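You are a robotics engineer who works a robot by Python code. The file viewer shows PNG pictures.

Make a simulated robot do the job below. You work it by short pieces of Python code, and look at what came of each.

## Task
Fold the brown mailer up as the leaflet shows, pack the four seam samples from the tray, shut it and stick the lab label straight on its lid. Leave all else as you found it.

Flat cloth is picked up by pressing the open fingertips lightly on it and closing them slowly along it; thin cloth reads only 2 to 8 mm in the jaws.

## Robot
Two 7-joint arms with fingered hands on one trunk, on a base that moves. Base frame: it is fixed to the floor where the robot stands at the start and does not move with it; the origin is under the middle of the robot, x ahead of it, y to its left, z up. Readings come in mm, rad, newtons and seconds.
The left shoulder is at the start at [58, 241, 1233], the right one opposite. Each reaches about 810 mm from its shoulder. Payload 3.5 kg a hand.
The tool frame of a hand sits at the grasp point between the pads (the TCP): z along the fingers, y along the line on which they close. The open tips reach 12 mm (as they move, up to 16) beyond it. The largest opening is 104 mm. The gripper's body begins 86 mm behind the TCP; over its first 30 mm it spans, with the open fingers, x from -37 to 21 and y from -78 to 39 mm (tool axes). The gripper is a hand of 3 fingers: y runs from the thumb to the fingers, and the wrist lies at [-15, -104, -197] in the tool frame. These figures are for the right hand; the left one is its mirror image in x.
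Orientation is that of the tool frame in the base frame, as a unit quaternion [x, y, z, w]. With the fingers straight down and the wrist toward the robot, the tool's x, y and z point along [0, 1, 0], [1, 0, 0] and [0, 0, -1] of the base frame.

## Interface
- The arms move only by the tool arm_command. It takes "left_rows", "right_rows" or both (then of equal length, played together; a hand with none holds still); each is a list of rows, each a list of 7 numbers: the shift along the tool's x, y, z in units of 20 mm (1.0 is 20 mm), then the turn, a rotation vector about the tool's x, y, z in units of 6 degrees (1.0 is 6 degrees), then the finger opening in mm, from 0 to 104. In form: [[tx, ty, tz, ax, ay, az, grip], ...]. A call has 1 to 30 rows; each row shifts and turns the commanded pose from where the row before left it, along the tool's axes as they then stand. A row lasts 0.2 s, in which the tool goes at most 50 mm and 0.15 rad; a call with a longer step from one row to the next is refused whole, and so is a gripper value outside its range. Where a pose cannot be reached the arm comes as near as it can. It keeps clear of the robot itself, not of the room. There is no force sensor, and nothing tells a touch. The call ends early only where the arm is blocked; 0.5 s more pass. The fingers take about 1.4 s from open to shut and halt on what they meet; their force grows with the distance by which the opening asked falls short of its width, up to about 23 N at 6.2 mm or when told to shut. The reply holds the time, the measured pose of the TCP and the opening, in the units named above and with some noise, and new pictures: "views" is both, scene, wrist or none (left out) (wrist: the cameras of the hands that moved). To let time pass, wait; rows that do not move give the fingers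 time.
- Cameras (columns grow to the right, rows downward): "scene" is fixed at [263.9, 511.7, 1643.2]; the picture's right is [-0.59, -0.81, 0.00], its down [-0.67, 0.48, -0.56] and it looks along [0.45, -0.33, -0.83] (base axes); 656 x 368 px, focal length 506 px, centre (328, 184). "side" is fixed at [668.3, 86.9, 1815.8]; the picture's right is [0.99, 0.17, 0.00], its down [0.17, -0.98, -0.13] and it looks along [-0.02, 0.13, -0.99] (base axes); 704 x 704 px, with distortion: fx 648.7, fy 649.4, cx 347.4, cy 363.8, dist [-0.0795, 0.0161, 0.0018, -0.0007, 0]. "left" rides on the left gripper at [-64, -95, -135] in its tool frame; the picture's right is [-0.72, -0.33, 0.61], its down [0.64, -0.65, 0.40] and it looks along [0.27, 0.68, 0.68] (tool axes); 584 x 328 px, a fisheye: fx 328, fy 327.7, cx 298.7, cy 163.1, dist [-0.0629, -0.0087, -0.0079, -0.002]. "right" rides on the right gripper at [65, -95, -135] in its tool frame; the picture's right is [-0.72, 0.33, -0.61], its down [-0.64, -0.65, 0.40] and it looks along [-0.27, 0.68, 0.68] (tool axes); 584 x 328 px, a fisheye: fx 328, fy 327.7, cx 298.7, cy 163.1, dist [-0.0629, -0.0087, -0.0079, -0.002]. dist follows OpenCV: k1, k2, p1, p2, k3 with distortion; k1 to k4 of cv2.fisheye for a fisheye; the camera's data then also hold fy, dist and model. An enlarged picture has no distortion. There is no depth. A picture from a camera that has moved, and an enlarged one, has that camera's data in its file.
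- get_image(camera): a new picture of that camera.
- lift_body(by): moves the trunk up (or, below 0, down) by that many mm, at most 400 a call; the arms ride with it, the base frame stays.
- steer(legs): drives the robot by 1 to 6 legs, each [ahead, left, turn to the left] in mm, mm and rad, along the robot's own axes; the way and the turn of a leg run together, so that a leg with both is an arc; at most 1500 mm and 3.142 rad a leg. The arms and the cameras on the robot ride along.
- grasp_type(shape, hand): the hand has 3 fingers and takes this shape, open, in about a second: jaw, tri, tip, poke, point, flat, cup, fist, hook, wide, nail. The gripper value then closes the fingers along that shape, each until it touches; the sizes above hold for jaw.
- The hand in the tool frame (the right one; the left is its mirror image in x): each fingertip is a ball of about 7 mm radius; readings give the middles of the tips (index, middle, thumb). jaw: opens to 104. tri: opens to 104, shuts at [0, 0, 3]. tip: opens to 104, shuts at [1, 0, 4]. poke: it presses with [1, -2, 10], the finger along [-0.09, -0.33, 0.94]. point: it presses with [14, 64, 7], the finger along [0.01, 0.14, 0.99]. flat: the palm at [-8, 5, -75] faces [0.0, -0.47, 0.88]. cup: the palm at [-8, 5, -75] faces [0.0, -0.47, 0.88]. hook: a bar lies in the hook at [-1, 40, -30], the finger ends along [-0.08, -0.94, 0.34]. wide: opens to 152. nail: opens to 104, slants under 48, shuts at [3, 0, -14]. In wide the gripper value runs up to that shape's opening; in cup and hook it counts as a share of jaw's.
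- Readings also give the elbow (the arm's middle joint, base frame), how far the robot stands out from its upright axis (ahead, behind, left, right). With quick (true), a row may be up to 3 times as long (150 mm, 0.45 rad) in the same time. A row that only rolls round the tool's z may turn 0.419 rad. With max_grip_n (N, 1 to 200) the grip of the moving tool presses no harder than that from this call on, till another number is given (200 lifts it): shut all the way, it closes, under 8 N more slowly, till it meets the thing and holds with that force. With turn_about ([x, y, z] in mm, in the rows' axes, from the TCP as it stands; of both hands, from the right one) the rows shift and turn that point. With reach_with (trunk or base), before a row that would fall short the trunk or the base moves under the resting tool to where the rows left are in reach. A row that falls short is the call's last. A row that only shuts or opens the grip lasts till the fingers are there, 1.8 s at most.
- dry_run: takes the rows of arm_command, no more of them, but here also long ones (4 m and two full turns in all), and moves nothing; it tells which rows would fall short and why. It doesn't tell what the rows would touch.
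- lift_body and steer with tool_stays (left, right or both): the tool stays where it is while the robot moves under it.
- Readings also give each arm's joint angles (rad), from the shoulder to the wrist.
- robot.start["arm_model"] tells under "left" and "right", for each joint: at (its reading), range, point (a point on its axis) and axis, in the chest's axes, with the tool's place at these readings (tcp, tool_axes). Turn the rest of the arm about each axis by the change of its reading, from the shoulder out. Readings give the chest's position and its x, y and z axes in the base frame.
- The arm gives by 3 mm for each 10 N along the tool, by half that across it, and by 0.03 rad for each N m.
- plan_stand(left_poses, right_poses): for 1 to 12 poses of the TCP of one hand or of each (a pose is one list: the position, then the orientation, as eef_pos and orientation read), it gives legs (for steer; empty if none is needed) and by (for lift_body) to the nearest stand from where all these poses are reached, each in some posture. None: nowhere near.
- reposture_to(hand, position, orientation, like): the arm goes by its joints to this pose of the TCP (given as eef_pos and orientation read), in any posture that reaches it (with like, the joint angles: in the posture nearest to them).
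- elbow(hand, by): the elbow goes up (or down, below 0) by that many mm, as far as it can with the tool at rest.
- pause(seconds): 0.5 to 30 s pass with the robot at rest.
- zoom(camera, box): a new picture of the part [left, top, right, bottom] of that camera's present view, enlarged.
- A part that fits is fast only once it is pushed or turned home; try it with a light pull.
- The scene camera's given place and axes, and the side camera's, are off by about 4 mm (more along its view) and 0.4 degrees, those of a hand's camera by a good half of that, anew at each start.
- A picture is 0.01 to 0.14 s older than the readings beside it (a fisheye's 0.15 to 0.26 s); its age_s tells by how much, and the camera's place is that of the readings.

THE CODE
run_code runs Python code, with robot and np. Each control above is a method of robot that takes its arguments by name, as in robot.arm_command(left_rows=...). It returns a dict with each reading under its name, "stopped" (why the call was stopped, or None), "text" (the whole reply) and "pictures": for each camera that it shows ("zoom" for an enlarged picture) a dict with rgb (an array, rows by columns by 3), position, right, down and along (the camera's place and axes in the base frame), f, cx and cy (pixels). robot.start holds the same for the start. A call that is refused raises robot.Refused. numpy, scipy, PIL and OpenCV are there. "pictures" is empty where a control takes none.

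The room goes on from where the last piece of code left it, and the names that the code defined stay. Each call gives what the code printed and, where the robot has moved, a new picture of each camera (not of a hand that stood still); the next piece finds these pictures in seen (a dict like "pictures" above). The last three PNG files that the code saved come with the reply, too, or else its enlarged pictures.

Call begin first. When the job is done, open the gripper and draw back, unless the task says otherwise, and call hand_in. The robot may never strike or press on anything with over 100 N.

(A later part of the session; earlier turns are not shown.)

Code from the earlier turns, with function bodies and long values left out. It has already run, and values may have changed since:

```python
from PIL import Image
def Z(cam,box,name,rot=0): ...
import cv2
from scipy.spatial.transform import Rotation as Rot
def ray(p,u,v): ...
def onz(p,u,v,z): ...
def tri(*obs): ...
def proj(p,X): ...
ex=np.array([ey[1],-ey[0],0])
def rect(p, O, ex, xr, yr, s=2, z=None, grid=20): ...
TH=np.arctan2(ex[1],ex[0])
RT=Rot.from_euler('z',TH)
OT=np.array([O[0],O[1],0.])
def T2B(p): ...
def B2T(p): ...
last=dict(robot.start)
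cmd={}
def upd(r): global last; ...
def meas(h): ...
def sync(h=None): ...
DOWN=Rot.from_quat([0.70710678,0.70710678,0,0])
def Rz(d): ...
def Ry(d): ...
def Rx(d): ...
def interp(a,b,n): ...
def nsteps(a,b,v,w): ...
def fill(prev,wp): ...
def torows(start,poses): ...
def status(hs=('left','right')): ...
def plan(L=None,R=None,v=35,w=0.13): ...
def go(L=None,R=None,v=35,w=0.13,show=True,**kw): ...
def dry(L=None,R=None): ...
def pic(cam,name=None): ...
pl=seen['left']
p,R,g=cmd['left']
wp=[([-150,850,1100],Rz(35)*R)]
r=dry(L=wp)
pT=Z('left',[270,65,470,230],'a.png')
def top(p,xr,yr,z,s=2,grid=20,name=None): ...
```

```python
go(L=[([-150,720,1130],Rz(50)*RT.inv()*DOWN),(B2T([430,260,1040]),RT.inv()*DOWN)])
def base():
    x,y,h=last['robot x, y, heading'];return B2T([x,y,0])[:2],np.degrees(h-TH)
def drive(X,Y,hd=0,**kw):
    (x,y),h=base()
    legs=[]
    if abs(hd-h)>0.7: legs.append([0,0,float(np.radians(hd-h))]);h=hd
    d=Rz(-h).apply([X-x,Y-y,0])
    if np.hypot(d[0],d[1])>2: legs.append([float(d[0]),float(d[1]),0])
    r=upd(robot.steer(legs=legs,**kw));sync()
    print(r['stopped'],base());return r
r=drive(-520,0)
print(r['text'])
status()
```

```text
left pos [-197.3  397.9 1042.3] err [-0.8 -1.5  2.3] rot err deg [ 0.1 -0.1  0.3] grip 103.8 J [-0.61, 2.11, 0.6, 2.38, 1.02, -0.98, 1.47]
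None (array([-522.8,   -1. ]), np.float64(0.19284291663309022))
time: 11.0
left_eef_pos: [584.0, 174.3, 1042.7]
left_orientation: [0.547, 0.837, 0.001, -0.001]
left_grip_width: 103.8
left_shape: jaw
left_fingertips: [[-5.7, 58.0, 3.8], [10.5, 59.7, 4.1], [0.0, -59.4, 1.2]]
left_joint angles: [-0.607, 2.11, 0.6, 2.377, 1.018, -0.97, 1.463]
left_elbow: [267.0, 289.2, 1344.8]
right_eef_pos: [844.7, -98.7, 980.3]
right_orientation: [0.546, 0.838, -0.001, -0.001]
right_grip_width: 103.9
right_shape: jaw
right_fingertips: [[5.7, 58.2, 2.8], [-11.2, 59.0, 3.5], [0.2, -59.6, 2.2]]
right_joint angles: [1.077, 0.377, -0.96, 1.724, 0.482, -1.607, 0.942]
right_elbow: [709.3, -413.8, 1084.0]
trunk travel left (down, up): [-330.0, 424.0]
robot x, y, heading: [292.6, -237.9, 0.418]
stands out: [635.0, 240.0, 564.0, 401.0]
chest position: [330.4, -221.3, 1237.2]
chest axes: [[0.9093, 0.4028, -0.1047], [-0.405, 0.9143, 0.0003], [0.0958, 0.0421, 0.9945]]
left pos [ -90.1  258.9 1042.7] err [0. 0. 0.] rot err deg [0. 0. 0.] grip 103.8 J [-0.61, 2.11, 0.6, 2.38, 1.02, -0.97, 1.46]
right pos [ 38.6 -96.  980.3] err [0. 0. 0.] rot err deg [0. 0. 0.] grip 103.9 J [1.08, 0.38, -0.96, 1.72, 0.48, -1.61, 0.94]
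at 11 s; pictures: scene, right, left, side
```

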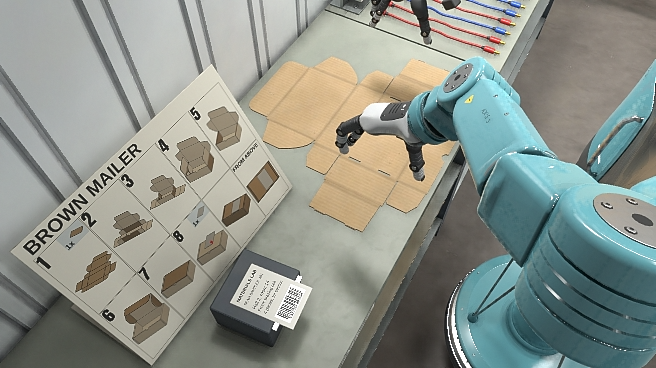

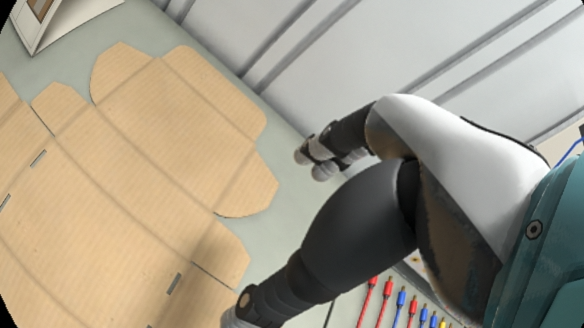

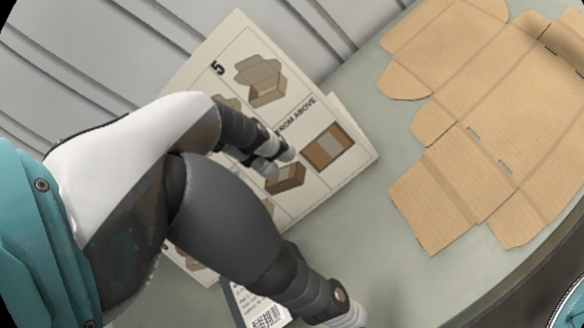

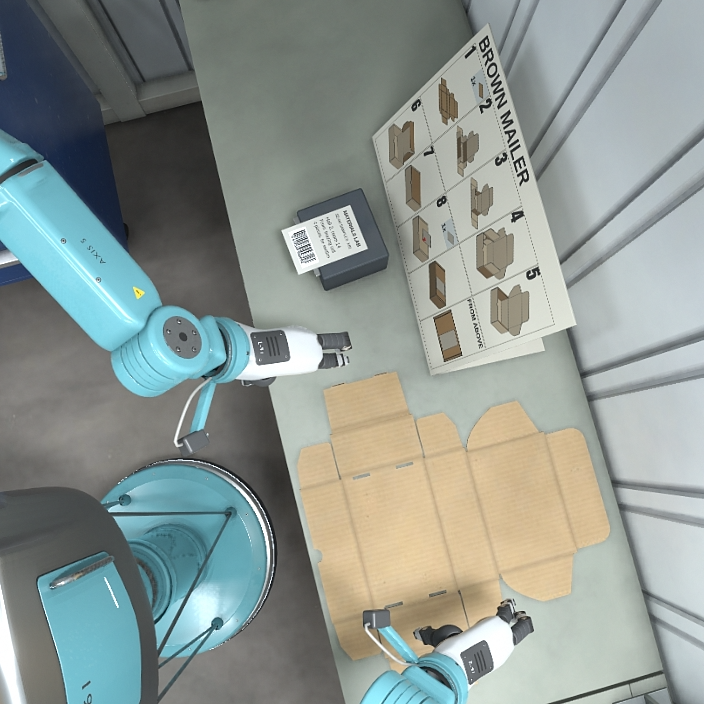

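```python
AM=robot.start['arm_model']
def chest():
    return np.array(last['chest position']),Rot.from_matrix(np.array(last['chest axes']).T)
def fk(h,q,full=False):
    m=AM[h];R=np.eye(3);t=np.zeros(3);pts=[];axs=[]
    for i in range(7):
        a=np.array(m['axis'][i]);a=a/np.linalg.norm(a);p=np.array(m['point'][i])
        pts.append(R@p+t);axs.append(R@a)
        Ri=cv2.Rodrigues(a*(q[i]-m['at'][i]))[0]
        t=R@(p-Ri@p)+t;R=R@Ri
    P=R@np.array(m['tcp'])+t;M=R@np.array(m['tool_axes']).T
    return (P,M,np.array(pts),np.array(axs)) if full else (P,M)
def C2T():
    c,Rc=chest();return B2T(c),RT.inv()*Rc
for h in('left','right'):
    P,M=fk(h,last[h+'_joint angles']);c,Rc=C2T();print(c+Rc.apply(P),meas(h)[0])
r=upd(robot.elbow(hand='left',by=-250));print(r['stopped'],last['left_elbow'],last['left_joint angles'])
sync()
go(L=[([-20,200,1000],DOWN)],R=[([-20,-200,1000],DOWN)])
r=upd(robot.grasp_type(shape='nail',hand='left'));print(last['left_fingertips'],last['left_grip_width'])
r=upd(robot.grasp_type(shape='poke',hand='right'));print(last['right_fingertips'],last['right_grip_width'])
```

```text
[ -89.5  258.9 1043. ] [ -90.1  258.9 1042.7]
[ 39.9 -96.5 980.6] [ 38.6 -96.  980.3]
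None [253.2, 309.6, 1267.8] [-1.126, 1.93, 1.213, 2.377, 1.005, -1.227, 1.283]
left pos [ -21.1  199.  1000.1] err [-1.1 -1.   0.1] rot err deg [ 0.2 -0.  -0.1] grip 103.8 J [-0.98, 2.39, 0.85, 2.09, 0.96, -0.96, 1.58]
right pos [ -20.8 -199.1 1000.6] err [-0.8  0.9  0.6] rot err deg [ 0.1 -0.1  0.2] grip 103.9 J [0.96, 0.74, -0.8, 2.1, 0.65, -1.65, 0.93]
[[-0.8, 58.3, 2.1], [8.8, -2.2, -44.7], [0.0, -59.4, 1.2]] 98.3
[[2.5, 4.4, 3.4], [-8.9, -4.4, -45.3], [12.7, 3.1, -36.5]] 0.1
at 16 s; pictures: scene, right, left, side
```

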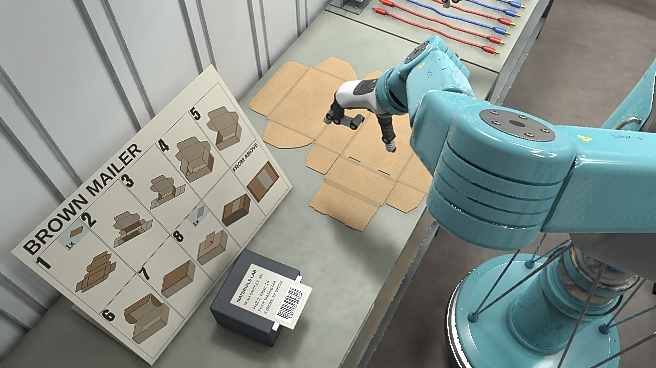

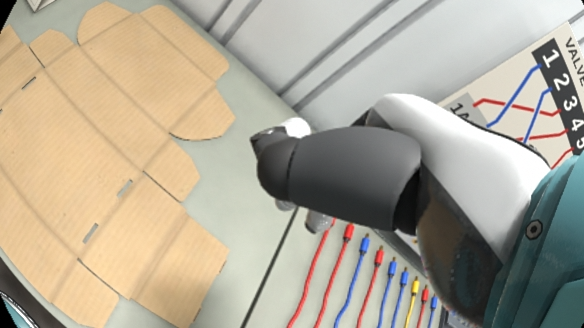

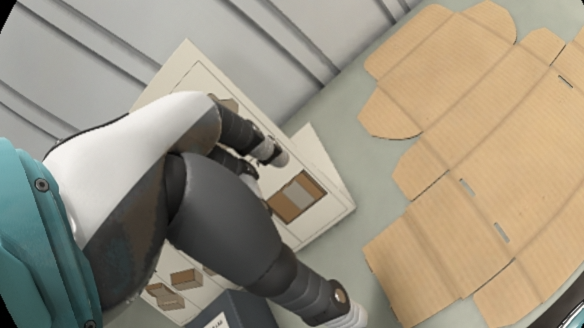

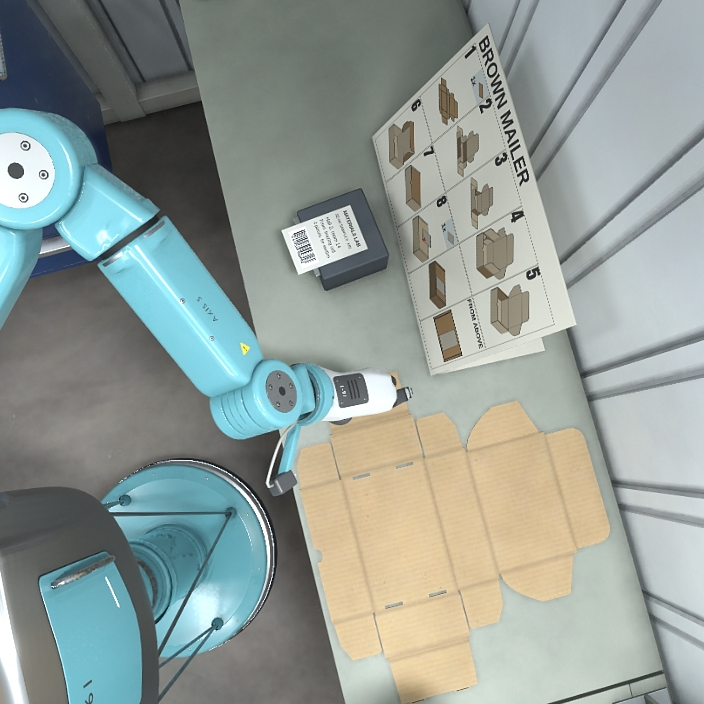

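```python
def repost(h,p,R,like=None):
    kw={} if like is None else {'like':[float(x) for x in like]}
    r=upd(robot.reposture_to(hand=h,position=[float(x) for x in T2B(p)],orientation=[float(x) for x in (RT*R).as_quat()],**kw))
    cmd[h]=(np.array(p,float),R,cmd[h][2])
    if r['stopped']: print(r['stopped']);sync(h)
    status([h])
repost('left',[-20,200,1000],DOWN,[0.96,0.74,-0.8,2.1,0.65,-1.65,0.93])
def zoomat(cam,P,half,name=None,ref=None):
    p=ref or (robot.start['pictures'][cam] if cam in('scene','side') else pic(cam))
    u,v=proj(p,T2B(P))[0]
    H,W=p['rgb'].shape[:2]
    hv=half*(368/656 if cam=='scene' else 1)
    box=[int(max(0,u-half)),int(max(0,v-hv)),int(min(W,u+half)),int(min(H,v+hv))]
    q=robot.zoom(camera=cam,box=box)['pictures']['zoom']
    if name: Image.fromarray(q['rgb']).save(name)
    return q
go(L=[(None,None,40)],R=None)
print(last['left_fingertips'])
zoomat('scene',[-20,200,1030],70,'a.png');
zoomat('left',[-20,200,1014],70,'b.png');
```

```text
left pos [ -20.2  199.3 1000.4] err [-0.2 -0.7  0.4] rot err deg [-0.1 -0.1  0.3] grip 98.2 J [0.94, 0.73, -0.8, 2.09, 0.64, -1.64, 0.92]
left pos [ -20.1  199.6 1000.4] err [-0.1 -0.4  0.4] rot err deg [-0.1 -0.1  0.3] grip 40.2 J [0.94, 0.73, -0.79, 2.09, 0.64, -1.64, 0.92]
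[[-1.1, 27.4, -14.2], [9.1, -3.9, -47.6], [-1.4, -27.6, -15.4]]
at 22 s; pictures: scene, left, side, a.png, b.png
```

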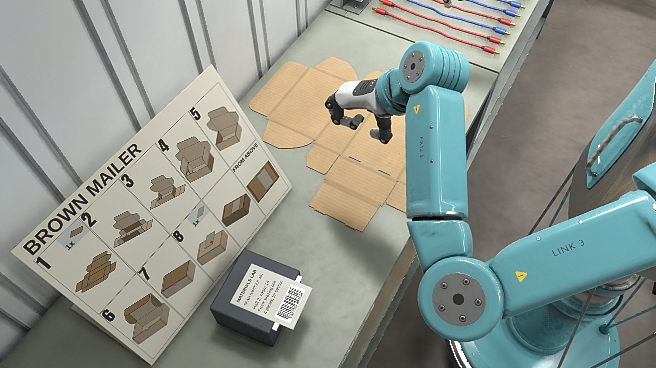

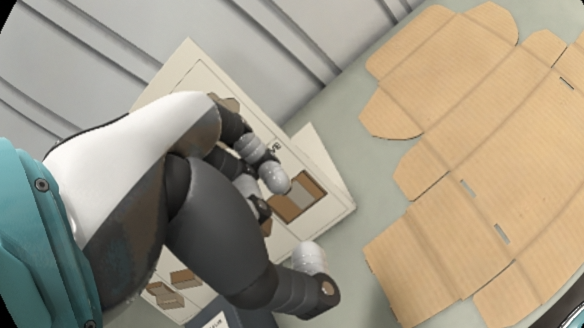

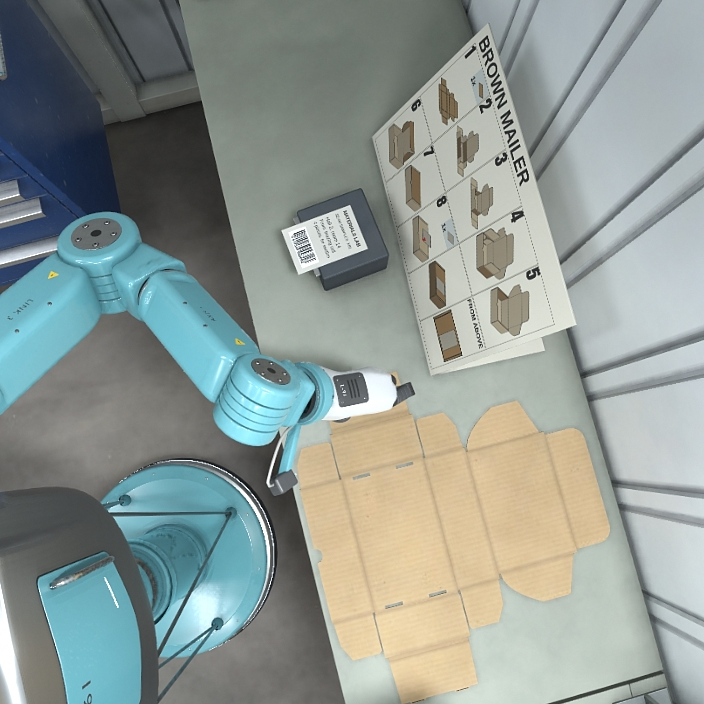

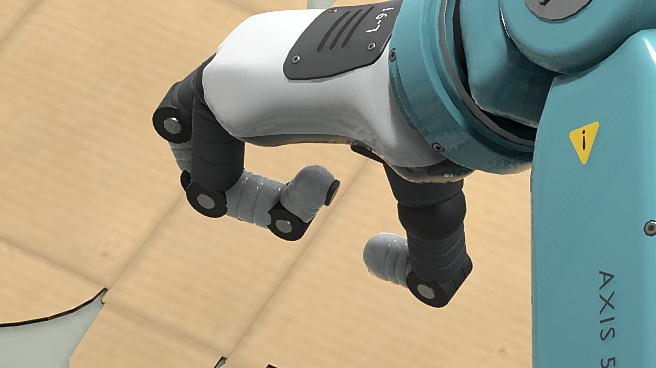

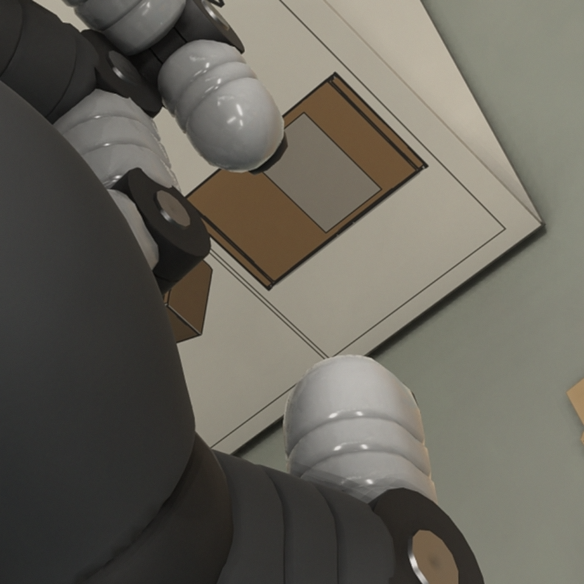

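```python
HS=Rz(20)*Rx(-90)*DOWN
go(L=[([-20,120,1100],HS)])
def handview(h,cam='side',s=3):
    p,R=meas(h)
    q=zoomat(cam,p+R.apply([0,0,-60]),115)
    ys=np.arange(-100,125,1/s);zs=np.arange(-140,30,1/s)
    P=np.stack(np.broadcast_arrays(0*ys[None,:],ys[None,:],zs[:,None]),-1).reshape(-1,3)
    uv=proj(q,T2B(p+R.apply(P))).reshape(len(zs),len(ys),2).astype(np.float32)
    im=np.ascontiguousarray(cv2.remap(q['rgb'],uv[...,0],uv[...,1],cv2.INTER_CUBIC))
    for y in range(-100,125,20):
        cv2.putText(im,str(y),(int((y+100)*s)-8,10),0,0.35,(255,0,0),1)
        for z in range(-140,30,20): cv2.circle(im,(int((y+100)*s),int((z+140)*s)),1,(0,0,255),-1)
    for z in range(-140,30,20): cv2.putText(im,str(z),(0,int((z+140)*s)+4),0,0.35,(255,0,0),1)
    for t in last[h+'_fingertips']: cv2.circle(im,(int((t[1]+100)*s),int((t[2]+140)*s)),int(7*s),(0,255,0),1)
    cv2.putText(im,last[h+'_shape']+' %.0f'%last[h+'_grip_width'],(450,40),0,0.7,(255,0,0),2)
    return im
def shape(h,s):
    r=upd(robot.grasp_type(shape=s,hand=h));cmd[h]=(cmd[h][0],cmd[h][1],152. if s=='wide' else 104.)
def grip(h,g,**kw):
    return go(**{h[0].upper():[(None,None,g)]},show=False,**kw)
ims=[]
for s,gs in (('nail',[45,0]),('jaw',[104,60,25,0]),('poke',[None]),('point',[None]),('tip',[0]),('flat',[None]),('wide',[None]),('hook',[None])):
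    if s!=last['left_shape']: shape('left',s)
    for g in gs:
        if g is not None: grip('left',g)
        print(s,g,last['left_fingertips'],last['left_grip_width']);ims.append(handview('left'))
for k,n in enumerate('abc'):
    a=ims[4*k:4*k+4];Image.fromarray(np.vstack([np.hstack(a[:2]),np.hstack(a[2:])])).save(n+'.png')
```

```text
left pos [ -19.9  120.9 1100.3] err [0.1 0.9 0.3] rot err deg [ 0.   0.2 -0.1] grip 40.3 J [0.18, 0.48, -0.19, 2.19, 0.74, -0.53, 1.42]
nail 45 [[-0.2, 30.2, -13.8], [9.1, -3.9, -47.6], [-0.9, -29.5, -15.6]] 45.1
nail 0 [[-3.9, 3.8, -13.7], [9.1, -3.9, -47.6], [-3.0, -8.1, -14.1]] 0.0
jaw 104 [[-5.9, 57.9, 3.0], [11.1, 59.1, 3.9], [0.0, -58.3, 1.8]] 98.3
jaw 60 [[-5.7, 36.7, 4.3], [10.8, 37.9, 4.1], [-0.6, -38.5, 3.5]] 61.7
jaw 25 [[-5.7, 20.5, 3.9], [10.9, 19.0, 4.5], [-0.3, -20.4, 3.0]] 25.0
jaw 0 [[-6.6, 5.6, 4.4], [11.6, 1.6, 2.9], [0.3, -4.5, 3.1]] 0.2
poke None [[0.1, 10.1, 5.9], [8.0, -3.5, -44.6], [-36.3, 40.7, -31.0]] 0.2
point None [[-14.1, 65.0, -1.1], [9.9, -8.1, -55.0], [-17.9, 32.9, -26.6]] 0.2
tip 0 [[0.8, 51.9, 4.3], [9.9, -4.1, -46.9], [-0.3, -22.5, 2.8]] 66.6
flat None [[-10.8, 94.6, -22.1], [11.2, 101.7, -14.6], [-45.3, 53.5, -46.9]] 0.0
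wide None [[-6.9, 84.2, -15.8], [10.9, 86.8, -12.8], [-11.7, -73.3, -6.8]] 126.7
hook None [[-8.2, 37.8, -13.6], [11.4, 39.4, -8.5], [-48.0, 48.9, -41.8]] 39.8
at 49 s; pictures: scene, left, side, a.png, b.png, c.png
```

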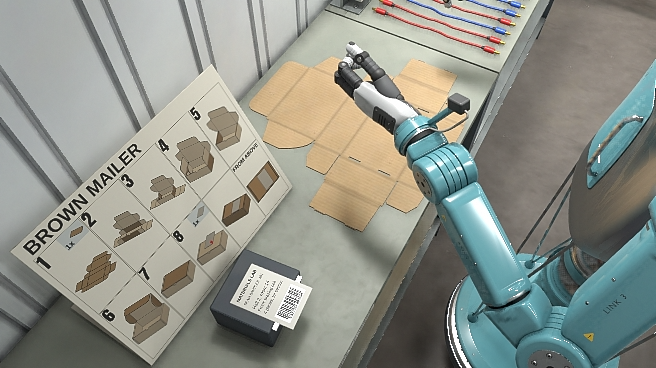

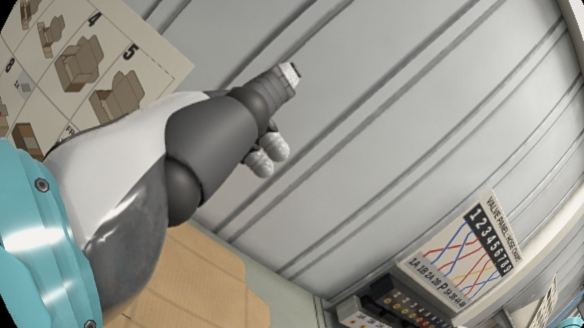

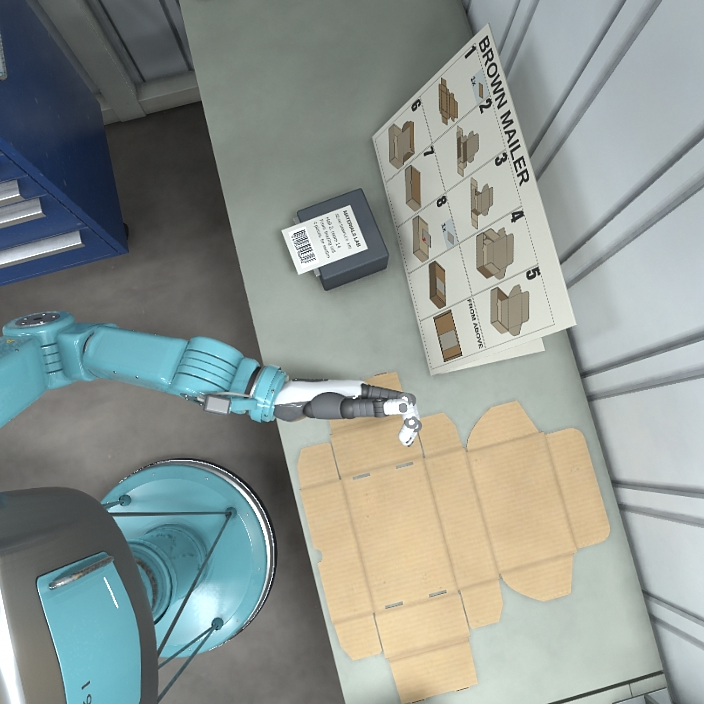

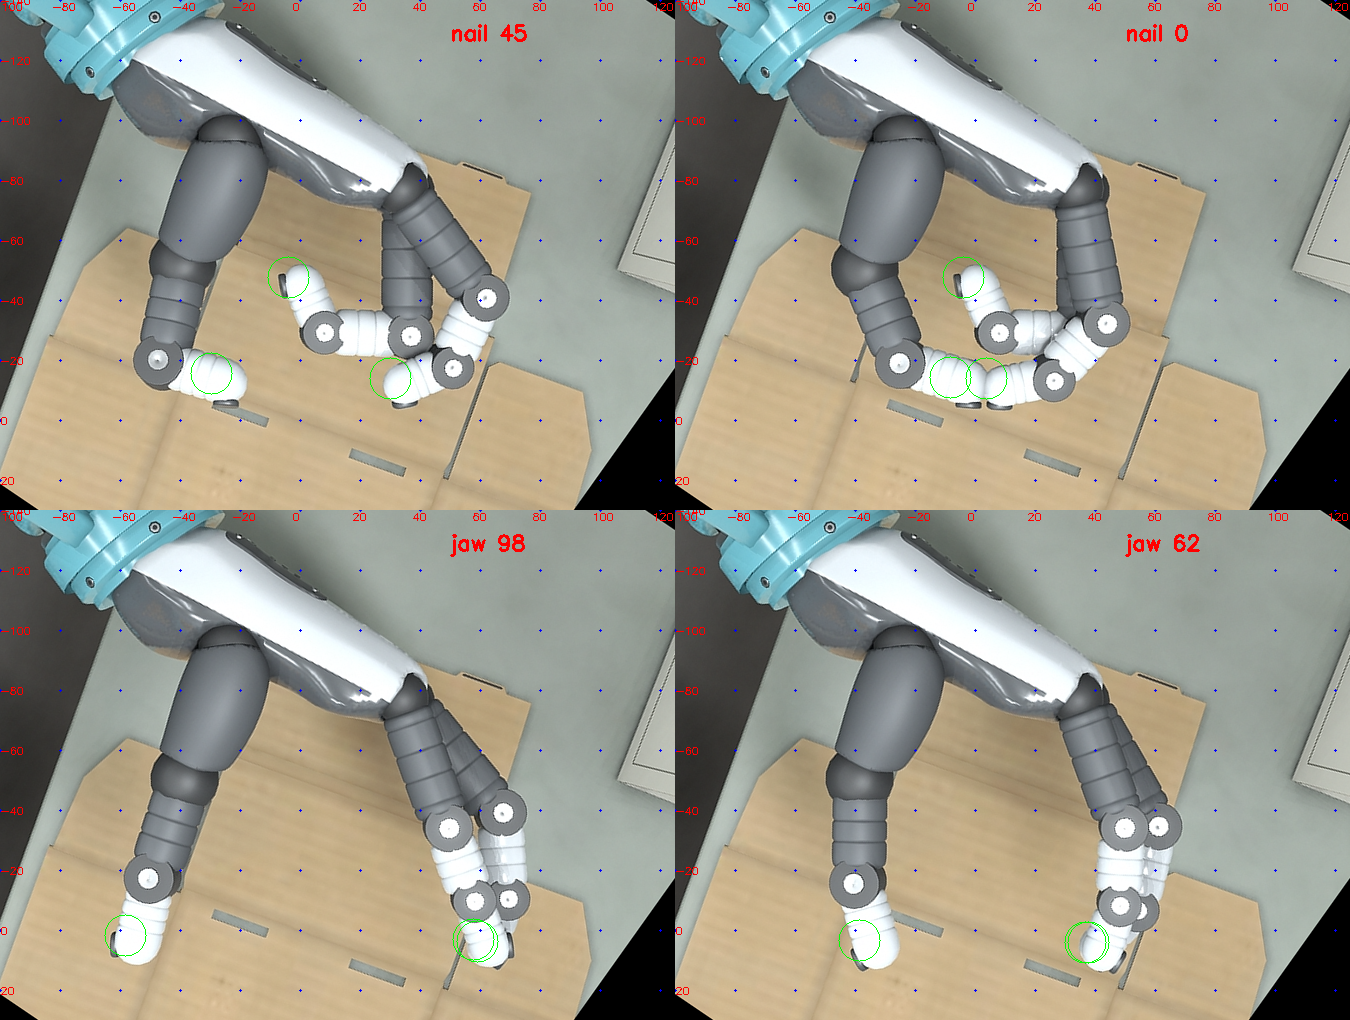

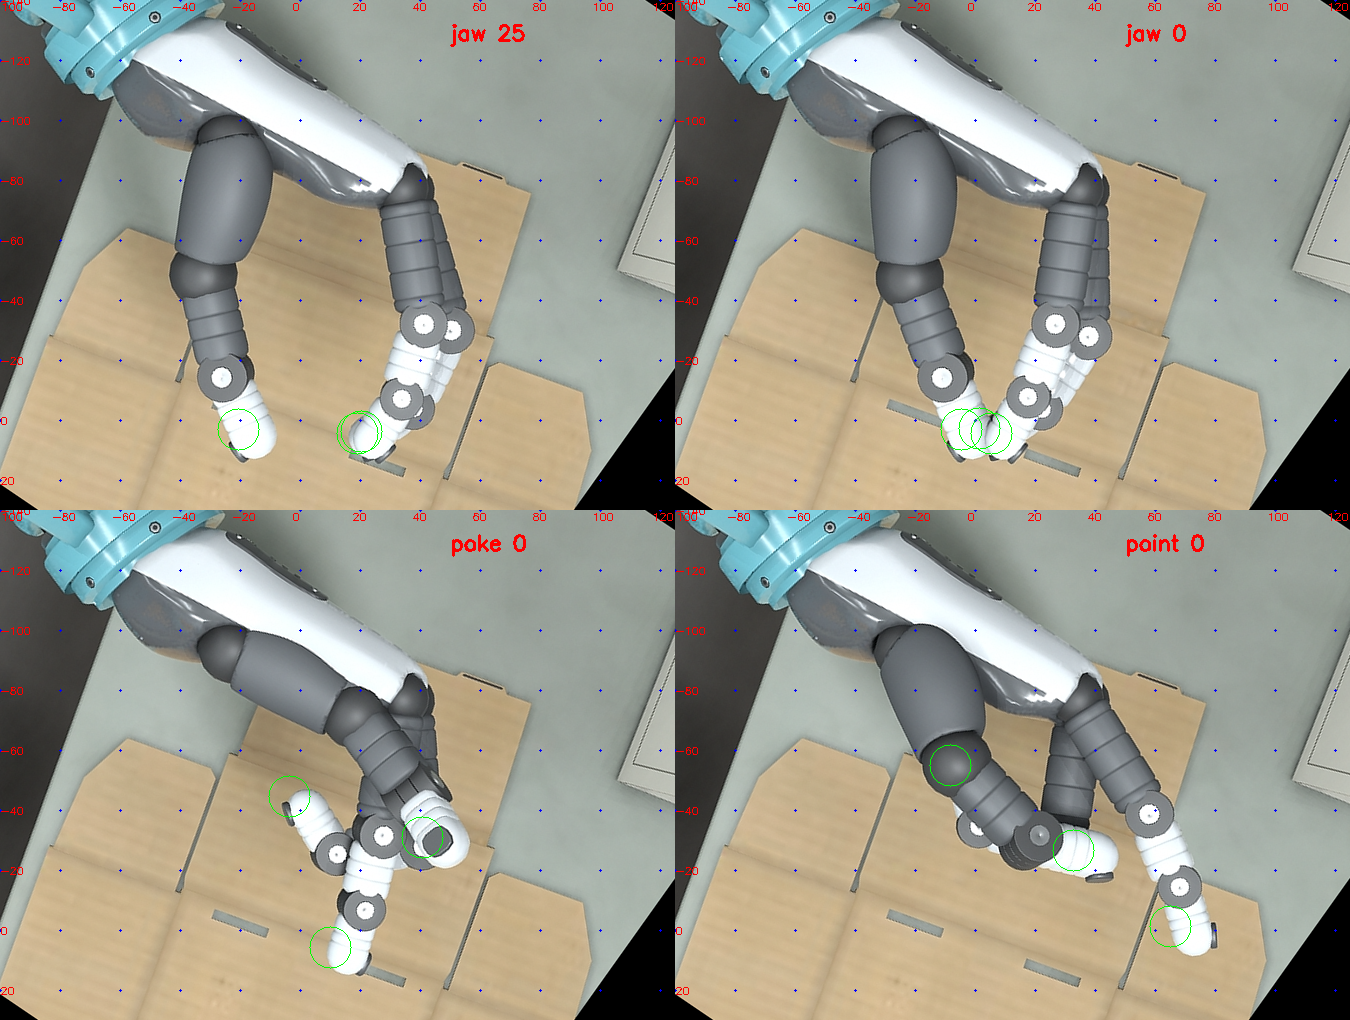

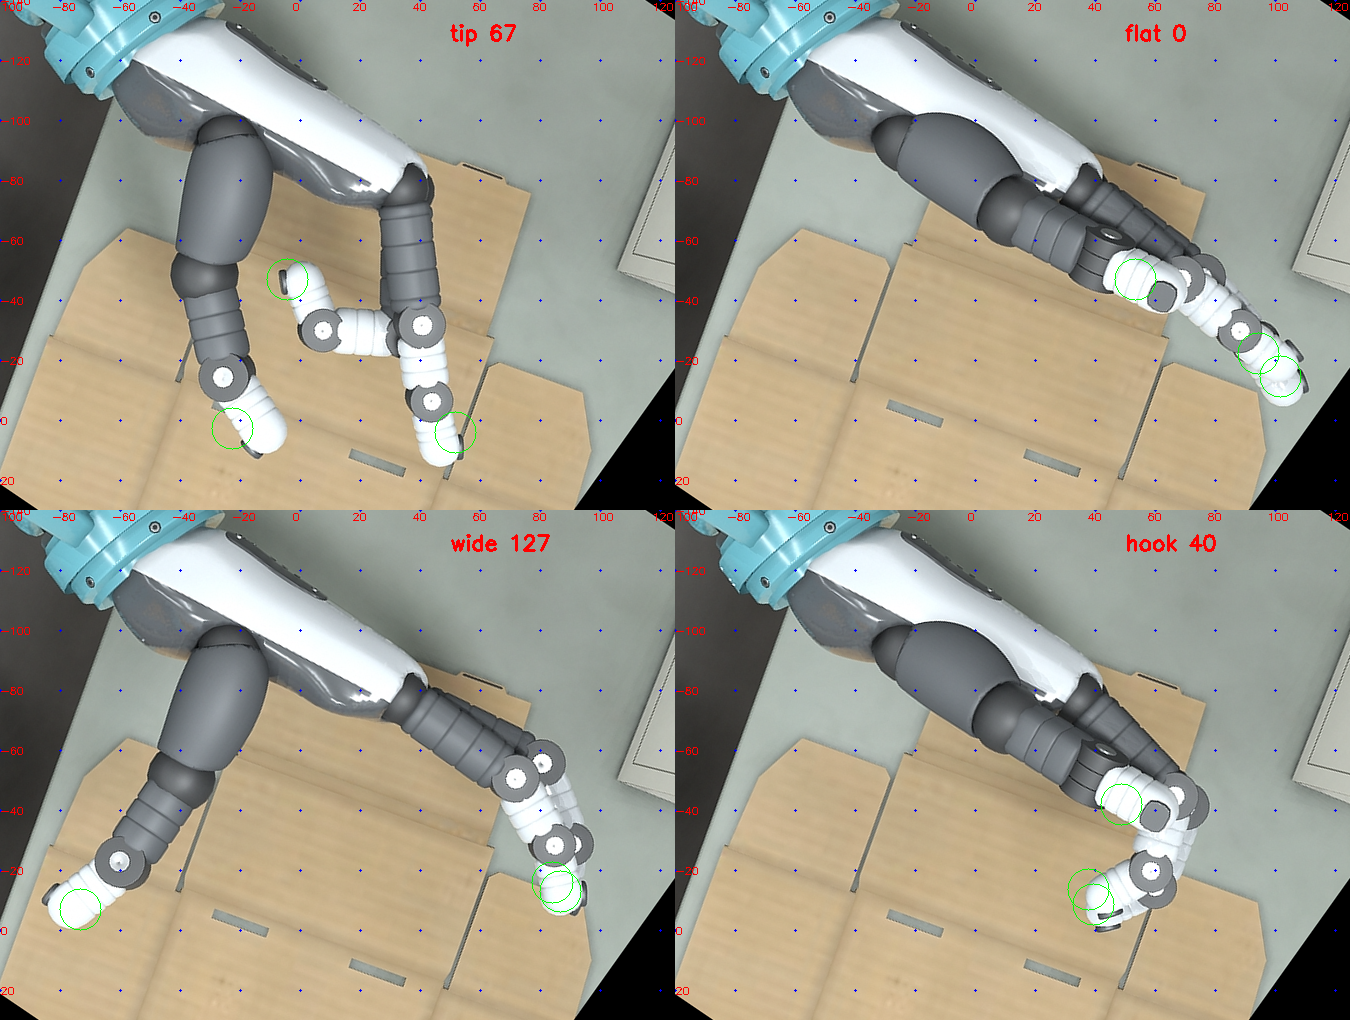

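```python
def shape(h,s,wait=0.8):
    r=upd(robot.grasp_type(shape=s,hand=h));cmd[h]=(cmd[h][0],cmd[h][1],152. if s=='wide' else 104.)
    if wait: upd(robot.pause(seconds=wait))
def tips(h):
    p,R=meas(h);return p+R.apply(np.array(last[h+'_fingertips']))
shape('left','jaw')
go(L=[([-30,320,950],DOWN,60)])
go(L=[([-30,320,795],DOWN,60)],v=25)
for z in np.arange(786,771,-1.5):
    go(L=[([-30,320,z],DOWN,60)],show=False)
    p,R=meas('left');print(z,p,np.degrees((R*DOWN.inv()).as_rotvec()),tips('left')[:,2],last['left_fingertips'])
    if p[2]-z>2.0: break
```

```text
left pos [-30.5 321.4 948.2] err [-0.5  1.4 -1.8] rot err deg [-0.  -0.2  0.2] grip 57.3 J [0.64, 1.07, -0.61, 2.04, 0.74, -1.26, 0.75]
left pos [-30.6 319.8 795.6] err [-0.6 -0.2  0.6] rot err deg [-0.1 -0.2  0.2] grip 58.2 J [0.45, 0.91, -0.74, 1.74, 0.47, -0.9, 0.77]
786.0 [-29.  319.8 791.8] [-0.2 -0.4  0.2] [788.5 789.  787.8] [[-5.3, 36.8, 3.6], [11.2, 36.6, 3.0], [0.6, -39.1, 3.7]]
at 56 s; pictures: scene, left, side
```

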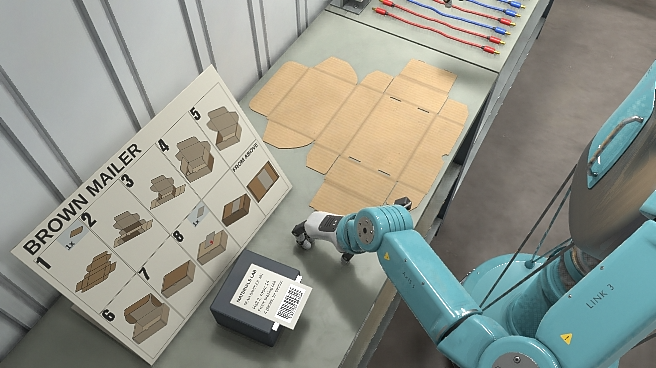

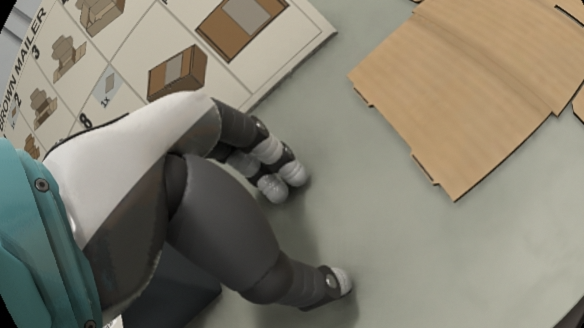

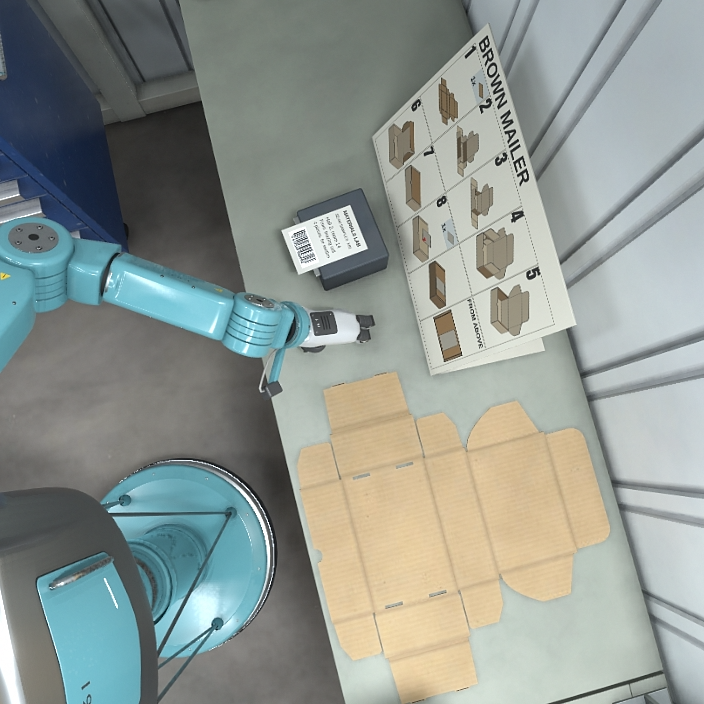

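```python
go(L=[([-30,320,800],DOWN,60)])
for z in [796,795,794,793,792,791,790,789]:
    go(L=[([-30,320,z],DOWN,60)],show=False)
    p,R=meas('left');print(z,p,np.degrees((R*DOWN.inv()).as_rotvec()),tips('left')[:,2],last['left_fingertips'])
go(L=[([-30,320,830],DOWN,60)])
```

```text
left pos [-28.6 318.6 800.3] err [ 1.4 -1.4  0.3] rot err deg [-0.  -0.2  0.3] grip 60.3 J [0.45, 0.91, -0.74, 1.76, 0.47, -0.92, 0.77]
796 [-28.9 319.  796.2] [-0.  -0.2  0.3] [792.7 792.3 792.7] [[-5.3, 36.8, 3.6], [10.4, 37.1, 4.0], [0.2, -38.2, 3.4]]
795 [-29.6 319.7 795.3] [-0.  -0.2  0.3] [791.8 791.4 791.8] [[-5.3, 36.8, 3.6], [10.4, 37.1, 4.0], [0.2, -38.2, 3.4]]
794 [-29.3 319.8 794.7] [-0.  -0.2  0.3] [791.2 790.8 791.2] [[-5.3, 36.8, 3.6], [10.4, 37.1, 4.0], [0.2, -38.2, 3.4]]
793 [-28.7 319.3 794.3] [-0.  -0.2  0.3] [790.8 790.4 790.8] [[-5.3, 36.8, 3.6], [10.4, 37.1, 4.0], [0.2, -38.2, 3.4]]
792 [-29.9 320.1 793.2] [-0.  -0.2  0.3] [789.7 789.3 789.7] [[-5.3, 36.8, 3.6], [10.4, 37.1, 4.0], [0.2, -38.2, 3.4]]
791 [-29.7 320.1 792.9] [ 0.  -0.3  0.3] [789.5 789.1 789.3] [[-5.3, 36.8, 3.6], [10.4, 37.1, 4.0], [0.2, -38.2, 3.4]]
790 [-29.1 319.6 791.5] [ 0.  -0.3  0.3] [788.1 788.1 787.9] [[-5.3, 36.8, 3.6], [11.2, 37.2, 3.6], [0.2, -38.2, 3.4]]
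789 [-29.4 319.1 791.2] [-0.  -0.2  0.3] [787.5 787.7 789.6] [[-6.3, 36.1, 3.8], [11.2, 37.2, 3.6], [0.4, -37.7, 1.5]]
left pos [-28.7 319.6 829.9] err [ 1.3 -0.4 -0.1] rot err deg [-0.  -0.2  0.3] grip 61.8 J [0.48, 0.95, -0.71, 1.83, 0.52, -0.99, 0.76]
at 62 s; pictures: scene, left, side
```

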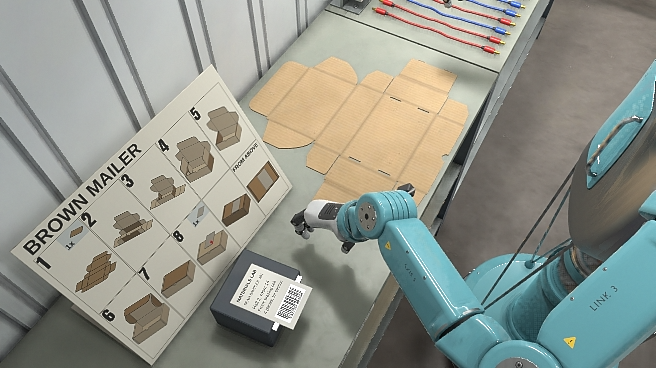

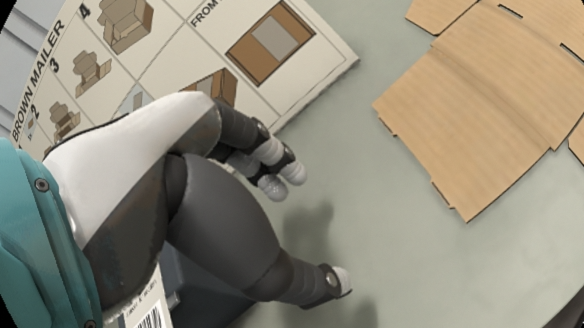

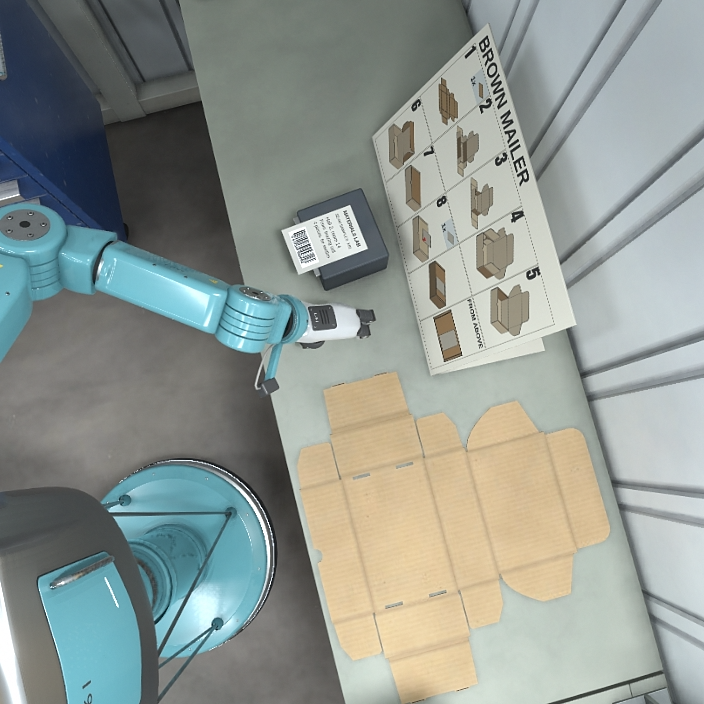

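```python
cal=[]
def snap(h):
    upd(robot.pause(seconds=0.5))
    p=pic(h);cal.append((h,p))
shape('right','jaw')
def mir(p): return [p[0],-p[1],p[2]]
MM=np.diag([1,-1,1.]);MX=np.diag([-1,1,1.])
def mirR(R): return Rot.from_matrix(MM@R.as_matrix()@MX)
for p,R in [([-30,230,900],DOWN),([40,180,900],Rz(-30)*DOWN),([-20,200,1000],Rz(-15)*Ry(10)*DOWN),([80,190,920],Rz(20)*DOWN),([-60,190,860],Rz(10)*Ry(-15)*DOWN)]:
    go(L=[(p,R,60)],R=[(mir(p),mirR(R),60)])
    snap('left');snap('right')
go(L=[([-100,330,950],DOWN)],R=[([-100,-330,950],DOWN)])
cal.append(('side',zoomat('side',[60,0,780],190)))
cal.append(('scene',zoomat('scene',[60,0,780],190)))
Image.fromarray(np.vstack([np.hstack([cal[2*i][1]['rgb'][::2,::2] for i in range(5)]),np.hstack([cal[2*i+1][1]['rgb'][::2,::2] for i in range(5)])])).save('a.png')
```

```text
left pos [-29.2 228.9 900.4] err [ 0.8 -1.1  0.4] rot err deg [-0.  -0.2  0.3] grip 62.2 J [0.63, 0.78, -0.74, 2.03, 0.46, -1.38, 0.86]
right pos [ -28.5 -229.7  900.4] err [1.5 0.3 0.4] rot err deg [0.1 0.1 0.2] grip 60.7 J [0.71, 0.83, -0.84, 2.03, 0.49, -1.35, 0.92]
left pos [ 39.5 179.4 899.4] err [-0.5 -0.6 -0.6] rot err deg [0.1 0.  0.1] grip 62.2 J [0.89, 0.65, -0.86, 1.62, 0.85, -1.1, 0.19]
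right pos [  41.7 -180.2  899.8] err [ 1.7 -0.2 -0.2] rot err deg [ 0.1 -0.4  0.1] grip 59.7 J [0.94, 0.69, -0.95, 1.63, 0.88, -1.05, 0.24]
left pos [-20.6 198.6 999.4] err [-0.6 -1.4 -0.6] rot err deg [-0.  -0.2  0.1] grip 62.2 J [1.03, 0.71, -0.78, 1.92, 0.91, -1.63, 0.6]
right pos [ -19.  -200.1  998.8] err [ 1.  -0.1 -1.2] rot err deg [-0.2 -0.1 -0.1] grip 59.7 J [1.09, 0.75, -0.87, 1.92, 0.94, -1.58, 0.64]
left pos [ 80.  188.2 921.5] err [-0.  -1.8  1.5] rot err deg [-0.2  0.2  0.2] grip 62.2 J [0.99, 0.43, -0.9, 1.52, 0.34, -1.52, 1.08]
right pos [  81.4 -191.1  920.5] err [ 1.4 -1.1  0.5] rot err deg [ 0.   0.  -0.1] grip 59.7 J [1.03, 0.47, -0.97, 1.52, 0.38, -1.5, 1.13]
left pos [-60.7 188.1 859.9] err [-0.7 -1.9 -0.1] rot err deg [-0.1 -0.1  0. ] grip 62.2 J [0.57, 0.74, -1.09, 2.12, -0.13, -1.42, 1.36]
right pos [ -59.8 -189.4  862.1] err [0.2 0.6 2.1] rot err deg [ 0.1 -0.1  0.2] grip 59.7 J [0.64, 0.77, -1.18, 2.13, -0.12, -1.43, 1.43]
left pos [-99.5 331.  949.8] err [ 0.5  1.  -0.2] rot err deg [ 0.1 -0.1  0.1] grip 62.2 J [0.69, 1.4, -0.85, 2.29, 0.75, -1.07, 1.01]
right pos [ -98.3 -330.2  950.9] err [ 1.7 -0.2  0.9] rot err deg [-0.2 -0.3 -0.1] grip 59.7 J [0.76, 1.41, -0.94, 2.3, 0.74, -1.06, 1.04]
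at 78 s; pictures: scene, right, left, side, a.png
```

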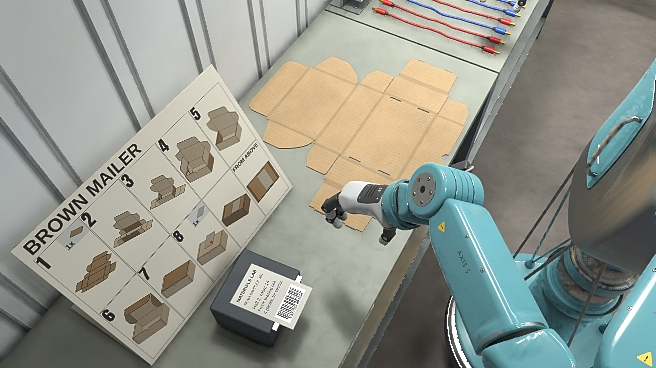

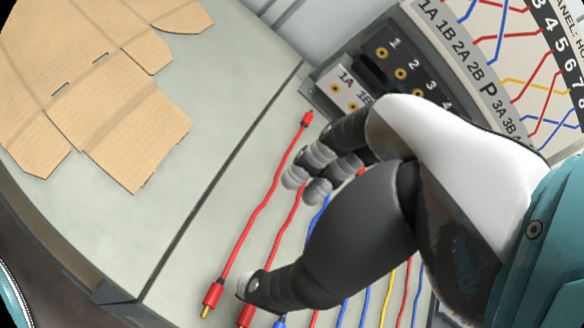

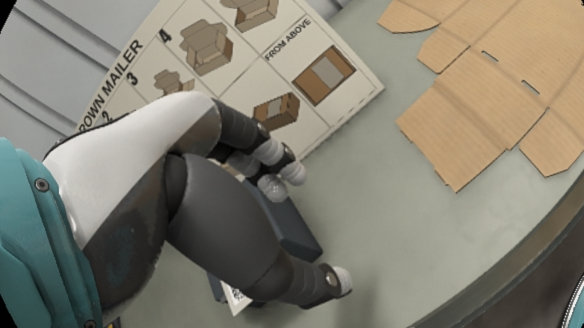

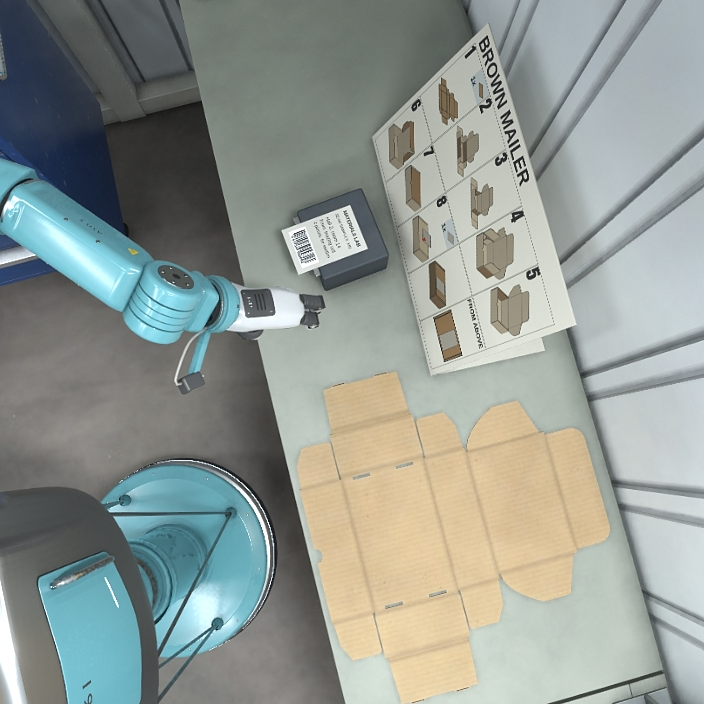

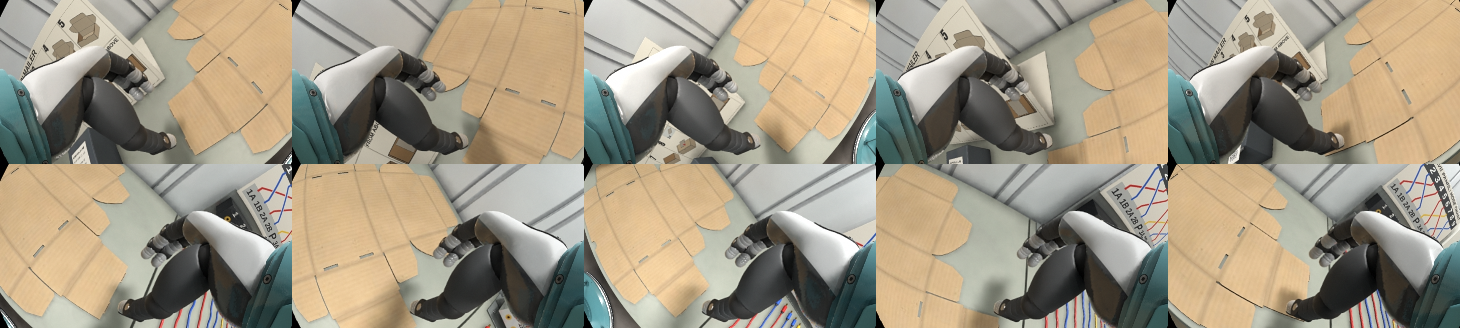

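```python
from scipy.optimize import least_squares
LM0=[(35,103),(-35,103),(61,252),(-62,252),(-125,160),(-72,168),(72,168),(125,160),(239,158),(262,99),(138,104),(322,86)]
LM0=np.array(LM0+[(x,-y) for x,y in LM0]+[(-130,0)],float)
refp=cal[-2][1]
LMuv=proj(refp,T2B(np.c_[LM0,np.full(len(LM0),770)]))
def patch(p,c,z,half,s=2):
    a=np.arange(-half*s,half*s+1)/s
    P=np.stack(np.broadcast_arrays(c[0]+a[:,None],c[1]+a[None,:],z),-1).reshape(-1,3)
    uv=proj(p,T2B(P)).reshape(len(a),len(a),2).astype(np.float32)
    H,W=p['rgb'].shape[:2]
    ok=uv[...,0].min()>0 and uv[...,1].min()>0 and uv[...,0].max()<W and uv[...,1].max()<H
    im=cv2.remap(p['rgb'],uv[...,0],uv[...,1],cv2.INTER_CUBIC).astype(np.float32)
    return (im[...,0]-im[...,2])/(im.sum(-1)+30),ok
obs=[]
Z0=784.
for j,(u,v) in enumerate(LMuv):
    c=B2T(onz(refp,u,v,Z0))
    tp,ok=patch(refp,c,Z0,17)
    obs.append((len(cal)-2,j,u,v))
    for i,(h,p) in enumerate(cal):
        if h=='side':continue
        im,ok=patch(p,c,Z0,32)
        _,ok=patch(p,c,Z0,20)
        if not ok: continue
        m=cv2.matchTemplate(im,tp,cv2.TM_CCOEFF_NORMED);_,mx,_,(b,a)=cv2.minMaxLoc(m)
        if mx>0.8 and 0<a<m.shape[0]-1 and 0<b<m.shape[1]-1:
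            q=c+[(a-30)/2,(b-30)/2,0];obs.append((i,j,*proj(p,T2B(q))[0]))
print(len(obs))
CAMS=['left','right','side','scene']
def corr(p,e):
    q=dict(p);M=np.array([p['right'],p['down'],p['along']]).T
    q['position']=np.array(p['position'])+M@e[:3]
    M2=M@Rot.from_rotvec(np.radians(e[3:])).as_matrix()
    q['right'],q['down'],q['along']=M2.T;return q
nl=len(LM0)
def res(x,detail=False):
    E=x[:24].reshape(4,6);z=x[24];L=x[25:25+2*nl].reshape(-1,2);N=x[25+2*nl:].reshape(-1,6)
    ps=[corr(p,E[CAMS.index(h)]+(N[i] if i<10 else 0)) for i,(h,p) in enumerate(cal)]
    r=[]
    for i,p in enumerate(ps):
        o=np.array([k for k in obs if k[0]==i]);
        if len(o)==0: continue
        J=o[:,1].astype(int);P=T2B(np.c_[L[J],np.full(len(J),z)])
        d=np.linalg.norm(P-p['position'],axis=1)[:,None]/p['f']
        r.append(((proj(p,P)-o[:,2:])*d/0.7).ravel())
    if detail: return r
    pr=[E[:2,:3].ravel()/2.5,E[:2,3:].ravel()/0.25,E[2:,:2].ravel()/4,E[2:,2]/8,E[2:,3:].ravel()/0.4,N[:,:3].ravel()/0.5,N[:,3:].ravel()/0.1]
    return np.concatenate(r+pr)
x0=np.r_[np.zeros(24),Z0,LM0.ravel(),np.zeros(60)]
sol=least_squares(res,x0,loss='soft_l1')
E=sol.x[:24].reshape(4,6);print(np.round(E,2).tolist(),sol.x[24]);L=sol.x[25:25+2*nl].reshape(-1,2);print(np.c_[LM0,L])
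print([round(float(np.sqrt((r**2).mean())*0.7),2) for r in res(sol.x,True)])
```

```text
134
[[3.27, 2.03, -3.31, -0.13, 0.18, 0.03], [2.29, 0.51, -0.19, 0.04, 0.18, 0.0], [-1.74, 1.24, -1.81, -0.03, -0.26, 0.11], [1.98, -5.3, -4.47, -0.13, 0.27, 0.44]] 778.55190240192
[[  35.   103.    27.2  102.8]
 [ -35.   103.   -42.1  102.8]
 [  61.   252.    53.8  250.4]
 [ -62.   252.   -69.   251.1]
 [-125.   160.  -131.6  159.6]
 [ -72.   168.   -78.9  167.6]
 [  72.   168.    64.3  167.3]
 [ 125.   160.   117.2  159.2]
 [ 239.   158.   229.9  157.1]
 [ 262.    99.   252.5   98.7]
 [ 138.   104.   129.7  104.9]
 [ 322.    86.   311.8   85.7]
 [  35.  -103.    26.8 -101.8]
 [ -35.  -103.   -42.4 -101.8]
 [  61.  -252.    52.9 -249.3]
 [ -62.  -252.   -69.5 -249.6]
 [-125.  -160.  -131.8 -158.1]
 [ -72.  -168.   -79.3 -166.2]
 [  72.  -168.    63.8 -166.2]
 [ 125.  -160.   116.7 -157.9]
 [ 239.  -158.   229.5 -156.2]
 [ 262.   -99.   252.2  -97.8]
 [ 138.  -104.   129.3 -103. ]
 [ 322.   -86.   311.7  -85. ]
 [-130.     0.  -136.7    0.7]]
[0.31, 0.24, 0.26, 0.27, 0.27, 0.25, 0.24, 0.3, 1.09, 0.41, 0.25, 0.27]
at 78 s; pictures: none, as the robot has not moved
```

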